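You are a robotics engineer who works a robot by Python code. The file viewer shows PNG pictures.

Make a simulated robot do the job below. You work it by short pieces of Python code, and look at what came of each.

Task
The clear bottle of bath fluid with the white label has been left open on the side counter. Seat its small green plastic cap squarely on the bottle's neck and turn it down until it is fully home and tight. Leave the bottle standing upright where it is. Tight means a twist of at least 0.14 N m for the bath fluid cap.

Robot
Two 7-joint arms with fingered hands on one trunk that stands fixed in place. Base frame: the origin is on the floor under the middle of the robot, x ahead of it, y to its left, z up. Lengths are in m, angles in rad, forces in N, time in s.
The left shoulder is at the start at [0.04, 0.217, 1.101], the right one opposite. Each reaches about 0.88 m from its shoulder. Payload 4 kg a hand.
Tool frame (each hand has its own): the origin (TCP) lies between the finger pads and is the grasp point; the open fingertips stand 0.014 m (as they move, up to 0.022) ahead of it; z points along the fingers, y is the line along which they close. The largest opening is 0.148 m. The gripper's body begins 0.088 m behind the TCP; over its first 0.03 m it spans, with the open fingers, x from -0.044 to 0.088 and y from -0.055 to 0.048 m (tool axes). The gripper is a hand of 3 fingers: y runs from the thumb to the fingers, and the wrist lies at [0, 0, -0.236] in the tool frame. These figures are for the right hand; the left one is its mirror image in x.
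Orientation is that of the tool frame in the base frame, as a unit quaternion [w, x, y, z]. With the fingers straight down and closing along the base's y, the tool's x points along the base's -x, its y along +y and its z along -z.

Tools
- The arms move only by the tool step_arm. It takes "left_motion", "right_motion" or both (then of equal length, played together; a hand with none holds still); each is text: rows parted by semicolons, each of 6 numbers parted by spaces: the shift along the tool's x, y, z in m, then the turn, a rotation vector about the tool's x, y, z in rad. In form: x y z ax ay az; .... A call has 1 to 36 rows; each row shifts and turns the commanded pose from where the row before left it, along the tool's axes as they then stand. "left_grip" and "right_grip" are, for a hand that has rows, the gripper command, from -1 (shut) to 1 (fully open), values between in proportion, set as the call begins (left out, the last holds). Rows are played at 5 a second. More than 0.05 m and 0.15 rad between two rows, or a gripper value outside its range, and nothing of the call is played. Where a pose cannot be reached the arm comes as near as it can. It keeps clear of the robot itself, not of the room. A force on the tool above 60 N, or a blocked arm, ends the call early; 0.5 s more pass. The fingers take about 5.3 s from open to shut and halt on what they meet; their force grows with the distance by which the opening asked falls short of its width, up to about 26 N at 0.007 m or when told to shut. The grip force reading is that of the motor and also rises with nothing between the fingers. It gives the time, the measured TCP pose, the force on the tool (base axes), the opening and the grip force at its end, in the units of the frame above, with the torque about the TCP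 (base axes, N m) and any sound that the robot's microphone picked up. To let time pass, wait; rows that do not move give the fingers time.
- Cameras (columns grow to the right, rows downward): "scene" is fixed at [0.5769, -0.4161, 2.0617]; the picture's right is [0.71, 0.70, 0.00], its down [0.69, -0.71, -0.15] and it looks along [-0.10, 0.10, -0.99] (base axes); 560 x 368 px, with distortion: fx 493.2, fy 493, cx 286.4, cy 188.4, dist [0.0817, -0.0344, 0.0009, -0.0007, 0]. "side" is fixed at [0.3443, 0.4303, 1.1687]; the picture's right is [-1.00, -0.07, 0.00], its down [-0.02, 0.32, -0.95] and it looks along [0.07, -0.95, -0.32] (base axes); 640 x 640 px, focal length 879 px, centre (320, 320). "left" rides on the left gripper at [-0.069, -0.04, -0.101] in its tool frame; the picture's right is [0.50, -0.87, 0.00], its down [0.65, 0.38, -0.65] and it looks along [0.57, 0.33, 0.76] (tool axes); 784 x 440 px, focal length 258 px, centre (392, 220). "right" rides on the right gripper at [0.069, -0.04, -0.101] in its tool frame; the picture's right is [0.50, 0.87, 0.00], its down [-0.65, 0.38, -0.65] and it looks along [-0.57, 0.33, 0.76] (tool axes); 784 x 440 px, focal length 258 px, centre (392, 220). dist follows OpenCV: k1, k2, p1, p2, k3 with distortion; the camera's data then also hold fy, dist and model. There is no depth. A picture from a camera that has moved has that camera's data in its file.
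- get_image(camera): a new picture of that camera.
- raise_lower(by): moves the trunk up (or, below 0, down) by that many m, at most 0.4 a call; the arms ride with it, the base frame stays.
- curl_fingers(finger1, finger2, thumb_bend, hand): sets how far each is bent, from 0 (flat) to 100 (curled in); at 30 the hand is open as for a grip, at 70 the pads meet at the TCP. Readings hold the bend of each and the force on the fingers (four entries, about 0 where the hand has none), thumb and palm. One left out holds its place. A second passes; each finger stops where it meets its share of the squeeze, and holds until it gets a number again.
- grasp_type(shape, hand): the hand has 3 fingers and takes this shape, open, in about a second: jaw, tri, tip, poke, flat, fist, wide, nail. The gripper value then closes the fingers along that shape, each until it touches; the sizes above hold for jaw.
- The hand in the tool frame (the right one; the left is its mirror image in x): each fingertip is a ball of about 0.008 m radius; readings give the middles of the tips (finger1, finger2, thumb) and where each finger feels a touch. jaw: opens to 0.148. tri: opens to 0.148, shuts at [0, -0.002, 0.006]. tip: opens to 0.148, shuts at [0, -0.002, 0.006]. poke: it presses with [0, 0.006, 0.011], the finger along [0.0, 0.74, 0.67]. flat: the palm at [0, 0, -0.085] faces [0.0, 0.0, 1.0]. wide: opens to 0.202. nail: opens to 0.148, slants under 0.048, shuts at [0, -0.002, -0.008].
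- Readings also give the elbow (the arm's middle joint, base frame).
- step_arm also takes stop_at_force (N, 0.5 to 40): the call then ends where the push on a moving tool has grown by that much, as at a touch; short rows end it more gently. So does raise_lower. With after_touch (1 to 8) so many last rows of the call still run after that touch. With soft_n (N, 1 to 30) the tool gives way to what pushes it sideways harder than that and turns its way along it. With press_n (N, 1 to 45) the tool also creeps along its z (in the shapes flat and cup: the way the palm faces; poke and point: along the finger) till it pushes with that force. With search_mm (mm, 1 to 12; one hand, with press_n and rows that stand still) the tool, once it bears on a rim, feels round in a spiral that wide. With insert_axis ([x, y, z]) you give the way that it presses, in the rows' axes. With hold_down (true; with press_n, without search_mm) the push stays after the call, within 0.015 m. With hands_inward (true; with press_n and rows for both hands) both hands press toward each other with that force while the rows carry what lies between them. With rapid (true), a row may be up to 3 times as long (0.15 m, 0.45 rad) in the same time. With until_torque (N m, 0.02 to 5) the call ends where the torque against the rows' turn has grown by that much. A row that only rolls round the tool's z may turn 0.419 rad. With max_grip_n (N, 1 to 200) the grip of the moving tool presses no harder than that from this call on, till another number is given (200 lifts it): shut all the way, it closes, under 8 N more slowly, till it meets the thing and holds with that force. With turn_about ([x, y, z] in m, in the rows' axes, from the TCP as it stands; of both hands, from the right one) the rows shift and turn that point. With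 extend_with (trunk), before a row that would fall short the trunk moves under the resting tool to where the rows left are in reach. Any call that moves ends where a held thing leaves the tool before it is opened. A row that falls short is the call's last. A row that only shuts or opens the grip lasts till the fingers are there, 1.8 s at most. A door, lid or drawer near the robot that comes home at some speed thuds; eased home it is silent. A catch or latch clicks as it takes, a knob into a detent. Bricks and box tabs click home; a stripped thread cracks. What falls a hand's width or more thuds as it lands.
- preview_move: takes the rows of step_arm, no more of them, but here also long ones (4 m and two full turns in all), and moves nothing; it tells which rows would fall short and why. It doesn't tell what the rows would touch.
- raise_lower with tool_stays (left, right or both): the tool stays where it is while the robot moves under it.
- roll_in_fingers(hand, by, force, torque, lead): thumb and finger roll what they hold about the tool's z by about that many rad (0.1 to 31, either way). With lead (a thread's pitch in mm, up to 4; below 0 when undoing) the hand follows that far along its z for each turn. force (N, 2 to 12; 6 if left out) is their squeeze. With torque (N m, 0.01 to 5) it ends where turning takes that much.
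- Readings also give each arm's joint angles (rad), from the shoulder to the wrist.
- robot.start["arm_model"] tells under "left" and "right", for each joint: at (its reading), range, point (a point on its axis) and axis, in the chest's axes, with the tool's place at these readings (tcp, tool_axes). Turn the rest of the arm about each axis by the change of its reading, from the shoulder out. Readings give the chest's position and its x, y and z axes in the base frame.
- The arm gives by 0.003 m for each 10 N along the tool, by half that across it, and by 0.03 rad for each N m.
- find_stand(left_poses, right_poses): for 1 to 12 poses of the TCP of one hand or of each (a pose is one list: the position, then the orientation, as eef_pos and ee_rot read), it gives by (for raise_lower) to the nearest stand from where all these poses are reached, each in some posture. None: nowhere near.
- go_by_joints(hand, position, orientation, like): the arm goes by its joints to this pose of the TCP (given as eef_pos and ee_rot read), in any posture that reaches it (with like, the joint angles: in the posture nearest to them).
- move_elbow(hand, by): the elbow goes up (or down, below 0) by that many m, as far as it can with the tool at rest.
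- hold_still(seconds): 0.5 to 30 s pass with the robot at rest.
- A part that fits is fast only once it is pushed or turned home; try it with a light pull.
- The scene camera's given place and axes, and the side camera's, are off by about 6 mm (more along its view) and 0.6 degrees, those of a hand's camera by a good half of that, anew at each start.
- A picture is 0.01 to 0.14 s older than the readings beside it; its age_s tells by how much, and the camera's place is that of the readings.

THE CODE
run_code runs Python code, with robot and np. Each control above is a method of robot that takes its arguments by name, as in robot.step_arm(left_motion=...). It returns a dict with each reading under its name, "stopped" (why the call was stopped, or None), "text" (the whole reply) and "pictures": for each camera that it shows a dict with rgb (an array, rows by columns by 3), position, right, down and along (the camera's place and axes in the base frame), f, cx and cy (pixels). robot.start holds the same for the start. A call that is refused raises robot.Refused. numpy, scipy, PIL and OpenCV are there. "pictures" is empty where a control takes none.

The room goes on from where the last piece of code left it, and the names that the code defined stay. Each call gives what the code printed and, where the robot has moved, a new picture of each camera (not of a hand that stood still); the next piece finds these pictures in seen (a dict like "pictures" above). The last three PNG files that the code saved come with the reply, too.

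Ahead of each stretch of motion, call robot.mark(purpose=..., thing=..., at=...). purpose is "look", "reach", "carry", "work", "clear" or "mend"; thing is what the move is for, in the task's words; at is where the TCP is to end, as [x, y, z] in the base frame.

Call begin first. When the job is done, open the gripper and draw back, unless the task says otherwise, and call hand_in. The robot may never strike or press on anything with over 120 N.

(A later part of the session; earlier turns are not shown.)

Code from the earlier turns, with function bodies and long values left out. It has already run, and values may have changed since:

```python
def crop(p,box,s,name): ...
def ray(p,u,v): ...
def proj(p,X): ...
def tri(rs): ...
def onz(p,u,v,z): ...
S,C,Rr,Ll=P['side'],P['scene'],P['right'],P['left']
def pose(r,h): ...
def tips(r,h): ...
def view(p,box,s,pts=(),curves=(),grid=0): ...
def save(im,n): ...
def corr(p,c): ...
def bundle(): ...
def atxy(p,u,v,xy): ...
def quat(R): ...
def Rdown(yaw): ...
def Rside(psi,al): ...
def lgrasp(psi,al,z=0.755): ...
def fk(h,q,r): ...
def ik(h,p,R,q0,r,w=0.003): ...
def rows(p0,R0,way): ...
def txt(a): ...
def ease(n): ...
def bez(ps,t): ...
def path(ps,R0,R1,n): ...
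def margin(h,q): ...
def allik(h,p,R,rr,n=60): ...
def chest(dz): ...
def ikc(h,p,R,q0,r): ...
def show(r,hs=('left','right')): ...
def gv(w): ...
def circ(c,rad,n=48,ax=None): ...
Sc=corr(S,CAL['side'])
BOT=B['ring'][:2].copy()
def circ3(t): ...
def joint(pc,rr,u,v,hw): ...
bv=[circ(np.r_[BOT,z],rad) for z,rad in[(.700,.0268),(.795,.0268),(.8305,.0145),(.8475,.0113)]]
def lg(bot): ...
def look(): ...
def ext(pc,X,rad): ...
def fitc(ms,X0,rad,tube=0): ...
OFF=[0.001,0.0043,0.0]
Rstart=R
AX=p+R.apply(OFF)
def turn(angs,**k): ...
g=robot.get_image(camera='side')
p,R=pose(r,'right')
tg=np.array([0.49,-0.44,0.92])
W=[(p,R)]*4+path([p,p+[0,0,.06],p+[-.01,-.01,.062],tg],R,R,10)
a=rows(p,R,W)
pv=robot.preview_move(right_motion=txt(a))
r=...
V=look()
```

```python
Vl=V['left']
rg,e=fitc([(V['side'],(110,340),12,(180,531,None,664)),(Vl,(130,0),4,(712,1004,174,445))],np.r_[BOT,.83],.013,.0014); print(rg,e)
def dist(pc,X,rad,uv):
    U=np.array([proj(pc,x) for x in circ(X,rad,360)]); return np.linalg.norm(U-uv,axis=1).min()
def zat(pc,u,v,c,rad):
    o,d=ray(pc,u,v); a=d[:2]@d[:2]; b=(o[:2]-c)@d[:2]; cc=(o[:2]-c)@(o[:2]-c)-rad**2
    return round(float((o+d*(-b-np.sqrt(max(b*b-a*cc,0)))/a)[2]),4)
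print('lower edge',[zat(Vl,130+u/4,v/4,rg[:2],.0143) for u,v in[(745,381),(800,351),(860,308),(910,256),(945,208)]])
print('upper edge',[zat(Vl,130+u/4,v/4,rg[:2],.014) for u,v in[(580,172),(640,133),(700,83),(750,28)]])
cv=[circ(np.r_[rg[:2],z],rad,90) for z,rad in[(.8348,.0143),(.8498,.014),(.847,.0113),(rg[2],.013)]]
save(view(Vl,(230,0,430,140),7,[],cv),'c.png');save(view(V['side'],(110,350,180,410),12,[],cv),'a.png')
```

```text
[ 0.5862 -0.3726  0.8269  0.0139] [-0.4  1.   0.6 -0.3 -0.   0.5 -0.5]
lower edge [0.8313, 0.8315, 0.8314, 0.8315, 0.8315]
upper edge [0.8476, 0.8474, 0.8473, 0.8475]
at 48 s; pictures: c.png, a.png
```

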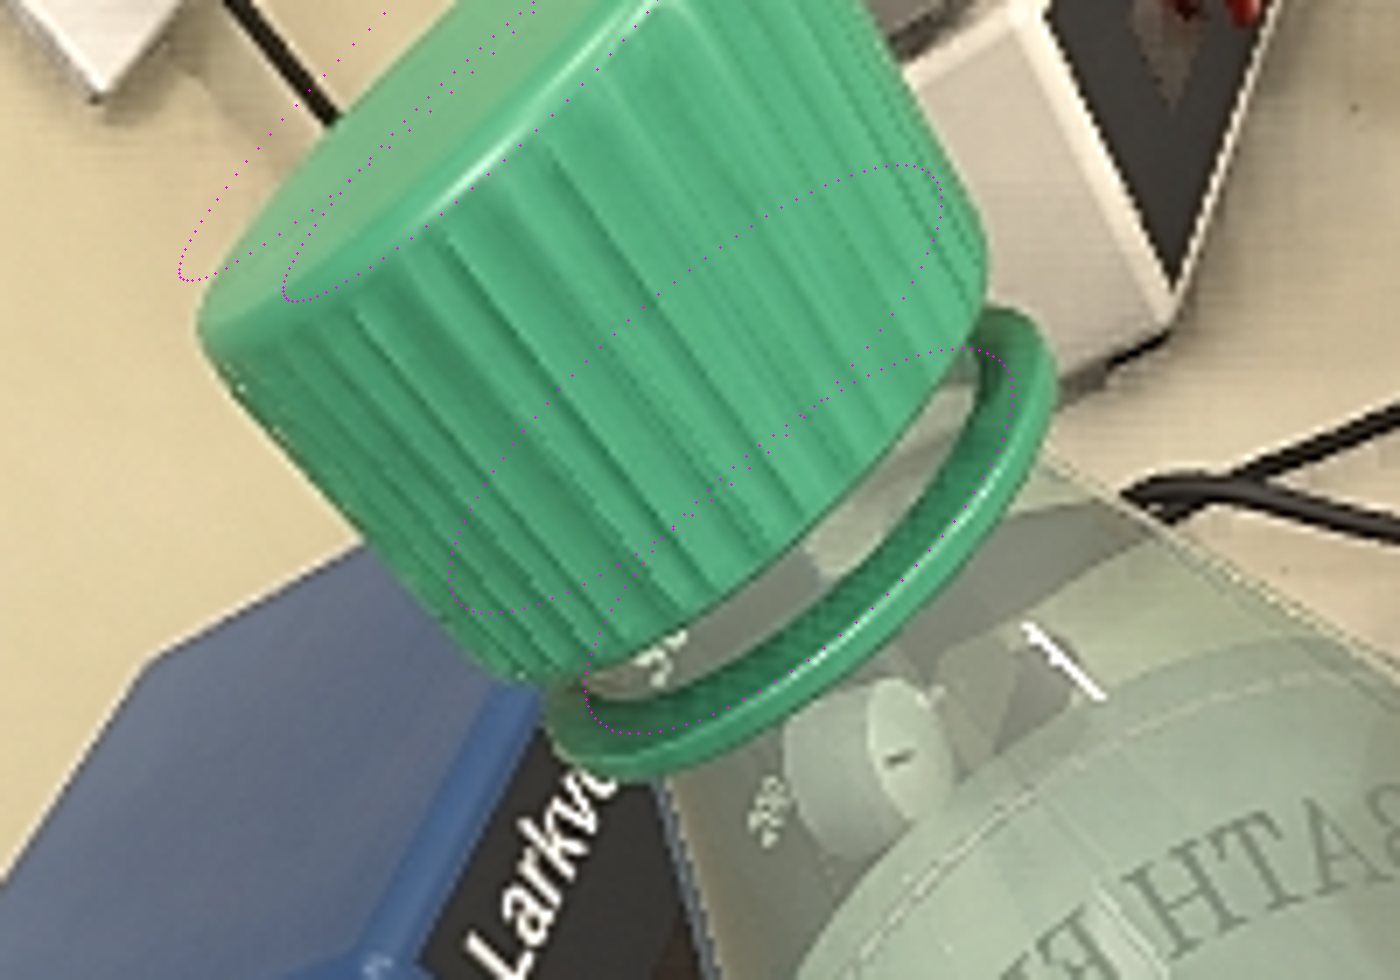

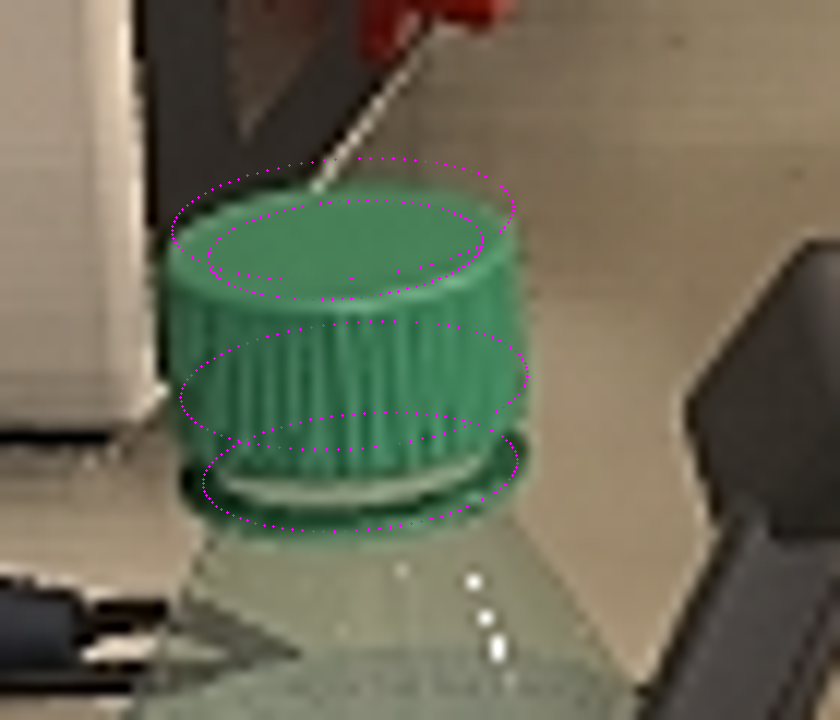

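```python
p,R=pose(r,'left'); bk=lambda d:p-R.apply([0,0,d]); tg=bk(.085)+[0,0,.075]
W=[(p,R)]*5+path([p,bk(.05),bk(.08)+[0,0,.01],tg],R,R,10); a=rows(p,R,W)
pv=robot.preview_move(left_motion=txt(a)); print(pv['text'])
if 'every row' in pv['text']:
    robot.mark(purpose='clear',thing='bottle of bath fluid',at=list(map(float,tg)))
    r=robot.step_arm(left_motion=txt(a),left_grip=gv(0.100)); show(r)
V=look()
save(np.hstack([view(Sc,(100,350,260,550),5),view(V['side'],(100,350,260,550),5)]),'a.png')
Cn=robot.get_image(camera='scene')['pictures']['scene']
save(np.hstack([view(C,(240,170,400,368),5),view(Cn,(240,170,400,368),5)]),'b.png')
save(view(V['left'],(300,80,600,400),4,[],bv),'c.png')
```

```text
every row is in reach
left fingertips at the last pose, as now bent (base frame): [[0.584, -0.284, 0.886], [0.58, -0.272, 0.84], [0.524, -0.3, 0.863]]
stopped: None t 51.9
  time_s: 51.9
  left_eef_pos: [0.5655, -0.2754, 0.8645]
  left_ee_rot: [0.509, 0.44, 0.655, -0.343]
  left_force: [-0.8, -1.0, 0.0]
  left_ft_torque: [0.03, 0.0, -0.02]
  left_opening: 0.1019
  left_grasp_force: 0.0
  left_shape: jaw
  left_bend: [43.0, 43.0, 42.0]
  left_finger forces: [0.0, 0.0, 0.0, 0.0, 0.1, 0.0]
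  left_fingertips: [[-0.0496, 0.0289, 0.0055], [0.0498, 0.0284, 0.0057], [0.0003, -0.0574, 0.0058]]
  left_joint angles: [1.487, 0.049, -1.435, 1.487, -2.372, 0.513, -1.114]
  left_elbow: [0.406, 0.2067, 0.8954]
  right_eef_pos: [0.4868, -0.4396, 0.9182]
  right_ee_rot: [-0.003, 0.963, 0.269, 0.001]
  right_force: [0.6, 0.6, 0.0]
  right_ft_torque: [0.0, 0.0, 0.02]
  right_opening: 0.0492
  right_grasp_force: 0.0
  right_shape: jaw
  right_bend: [57.0, 57.0, 57.0]
  right_finger forces: [0.0, 0.0, 0.0, 0.1, 0.0, 0.0]
  right_fingertips: [[0.0281, 0.016, 0.0066], [-0.0267, 0.0157, 0.0054], [-0.0002, -0.0321, 0.0063]]
  right_joint angles: [1.96, -0.133, 1.391, 1.312, 0.335, 2.402, 1.991]
  right_elbow: [0.3776, -0.1988, 1.0629]
  left joints allow a turn about the tool's z of: [2.793, -3.142]
  trunk travel left (down, up): [-0.091, 0.414]
  chest position: [0.0045, -0.0009, 0.9206]
  chest axes: [[1.0, 0.0, -0.0051], [0.0, 1.0, 0.0012], [0.0051, -0.0012, 1.0]]
at 52 s; pictures: scene, left, side, a.png, b.png, c.png
```

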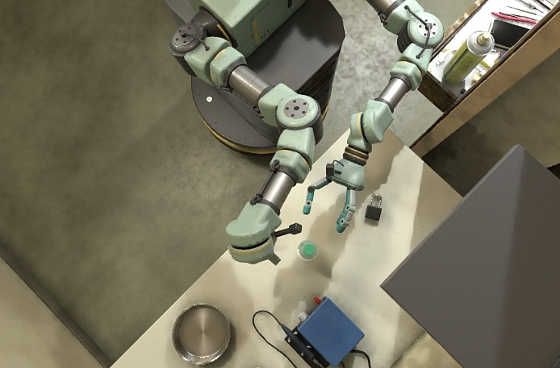

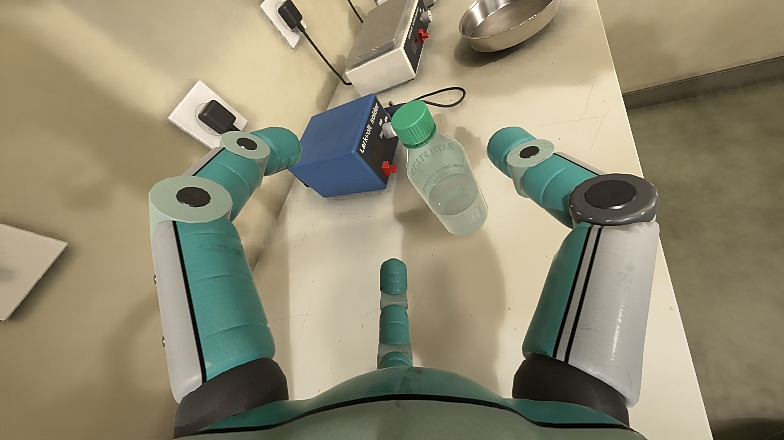

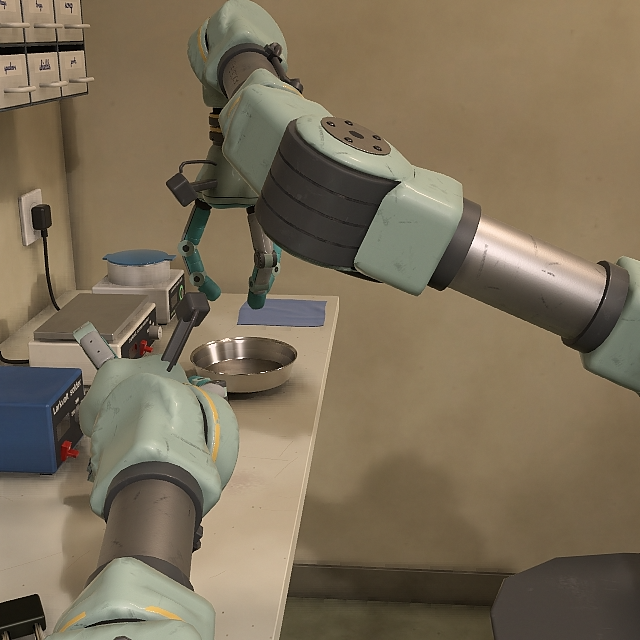

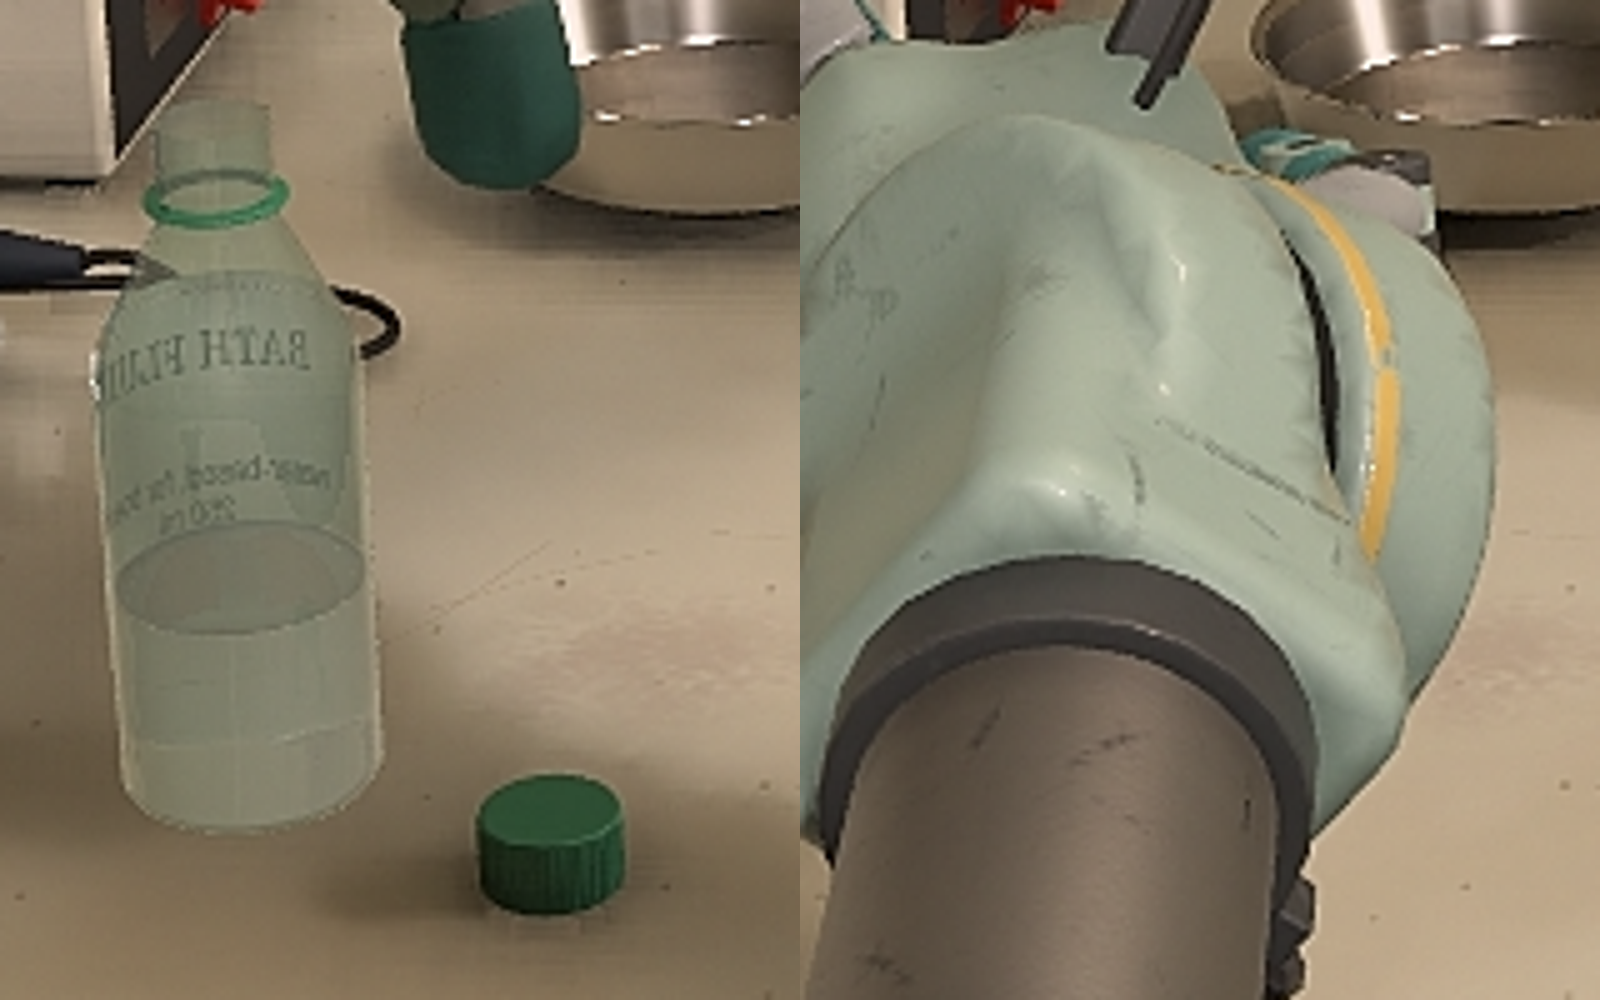

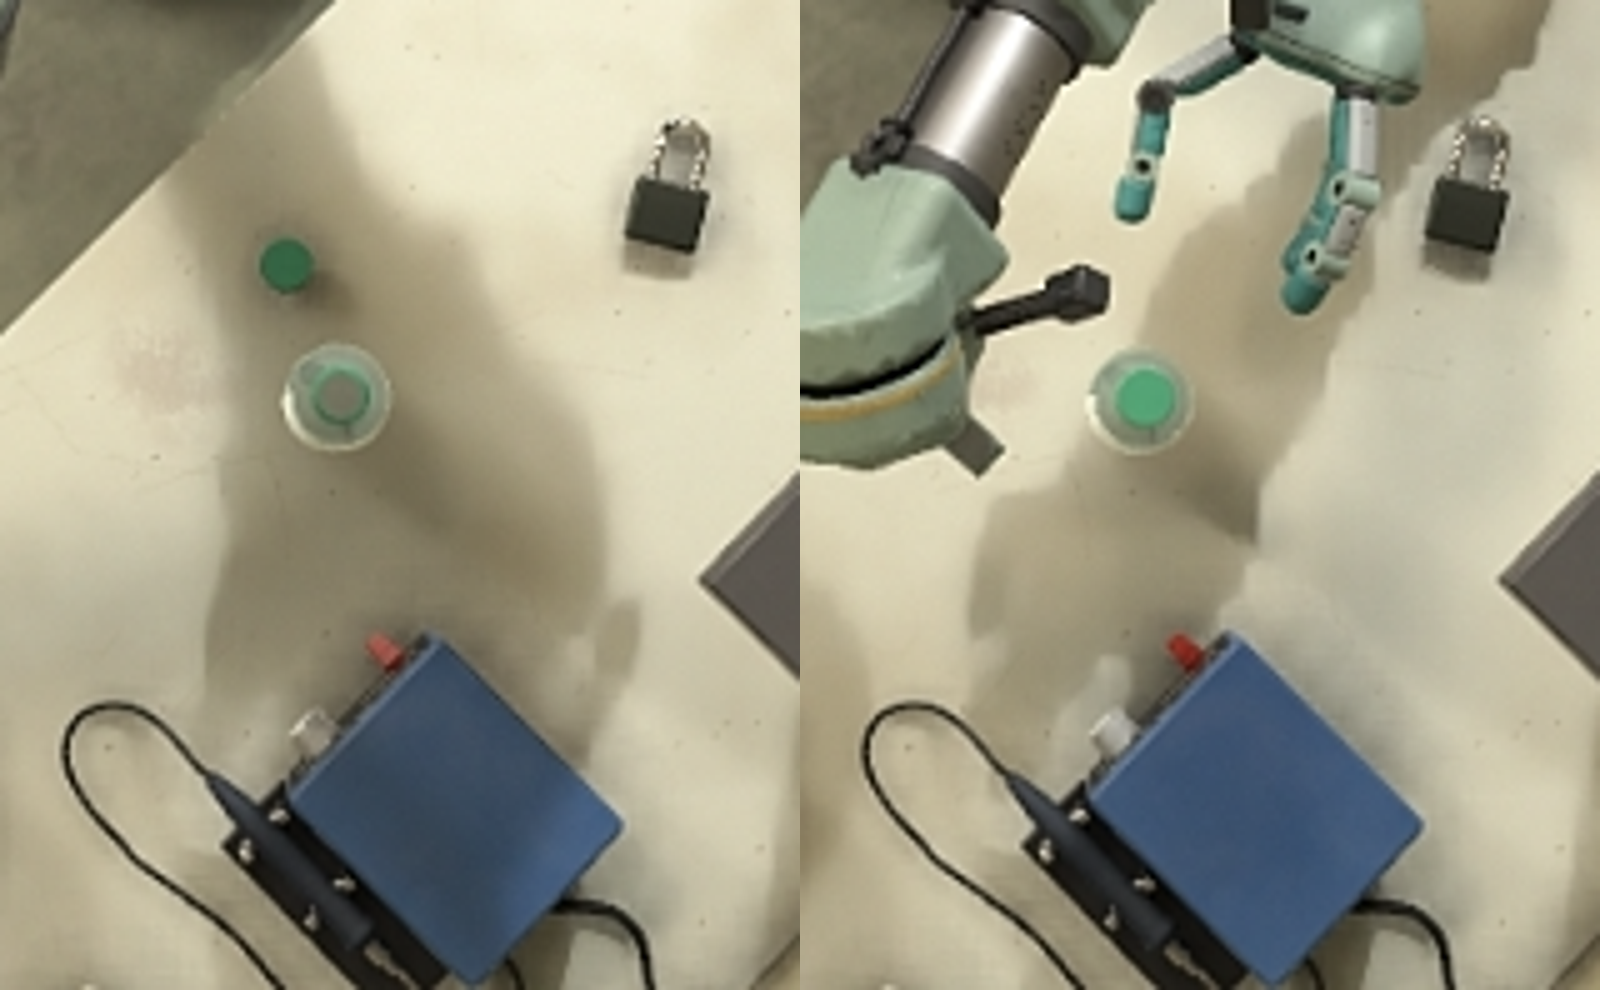

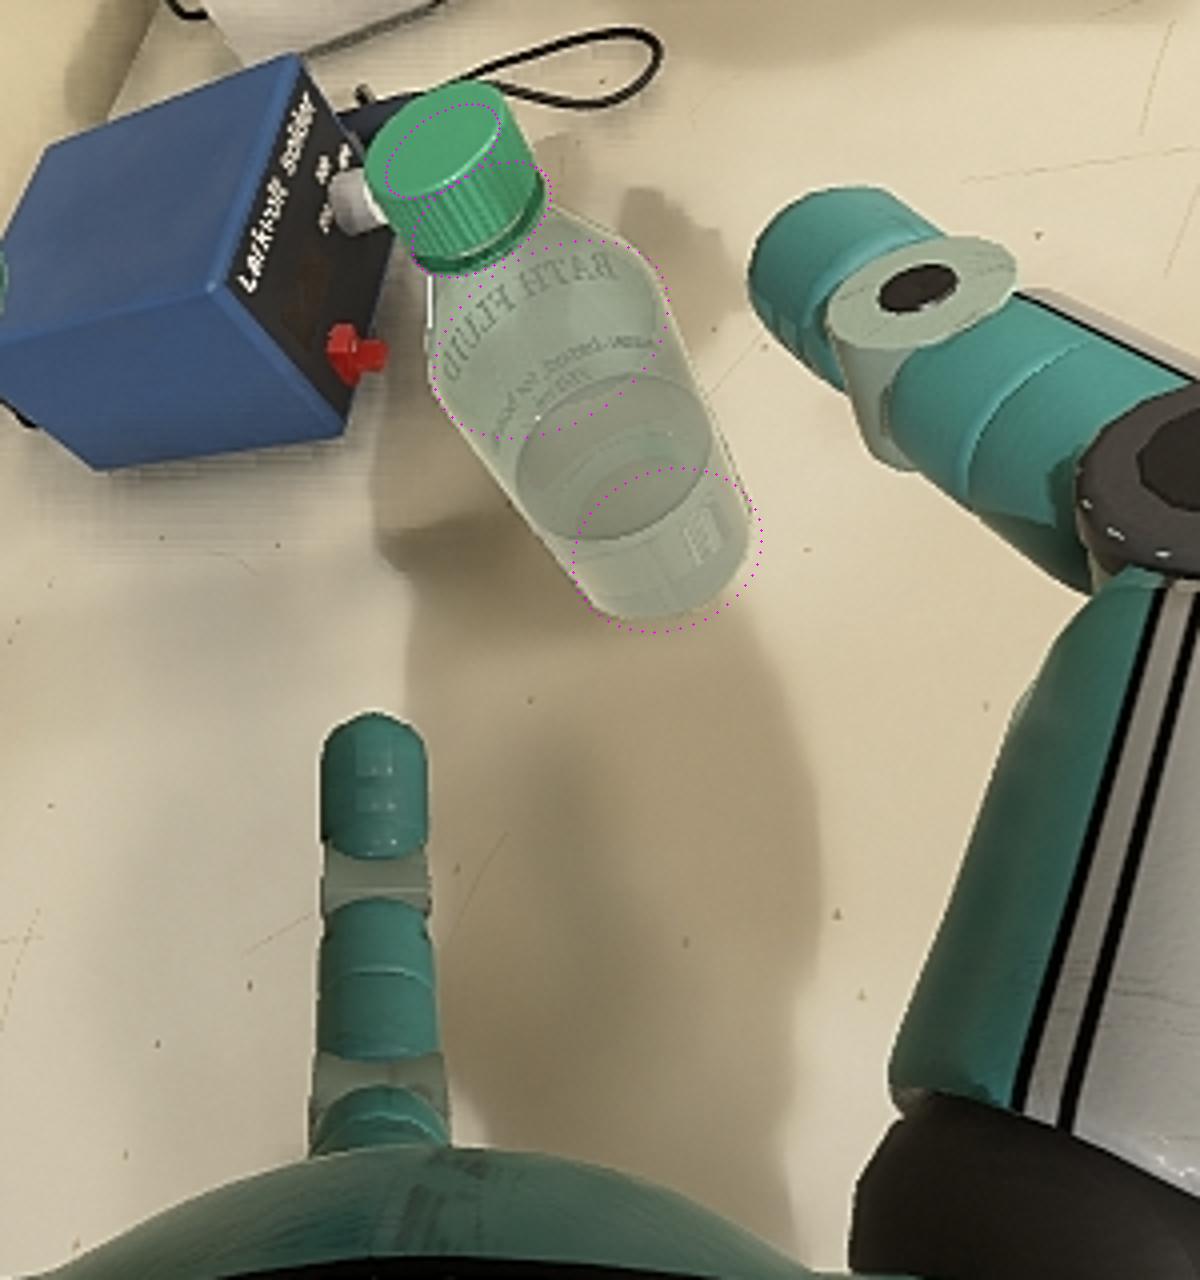

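Request:
hand_in()

```text
Handed in.
```

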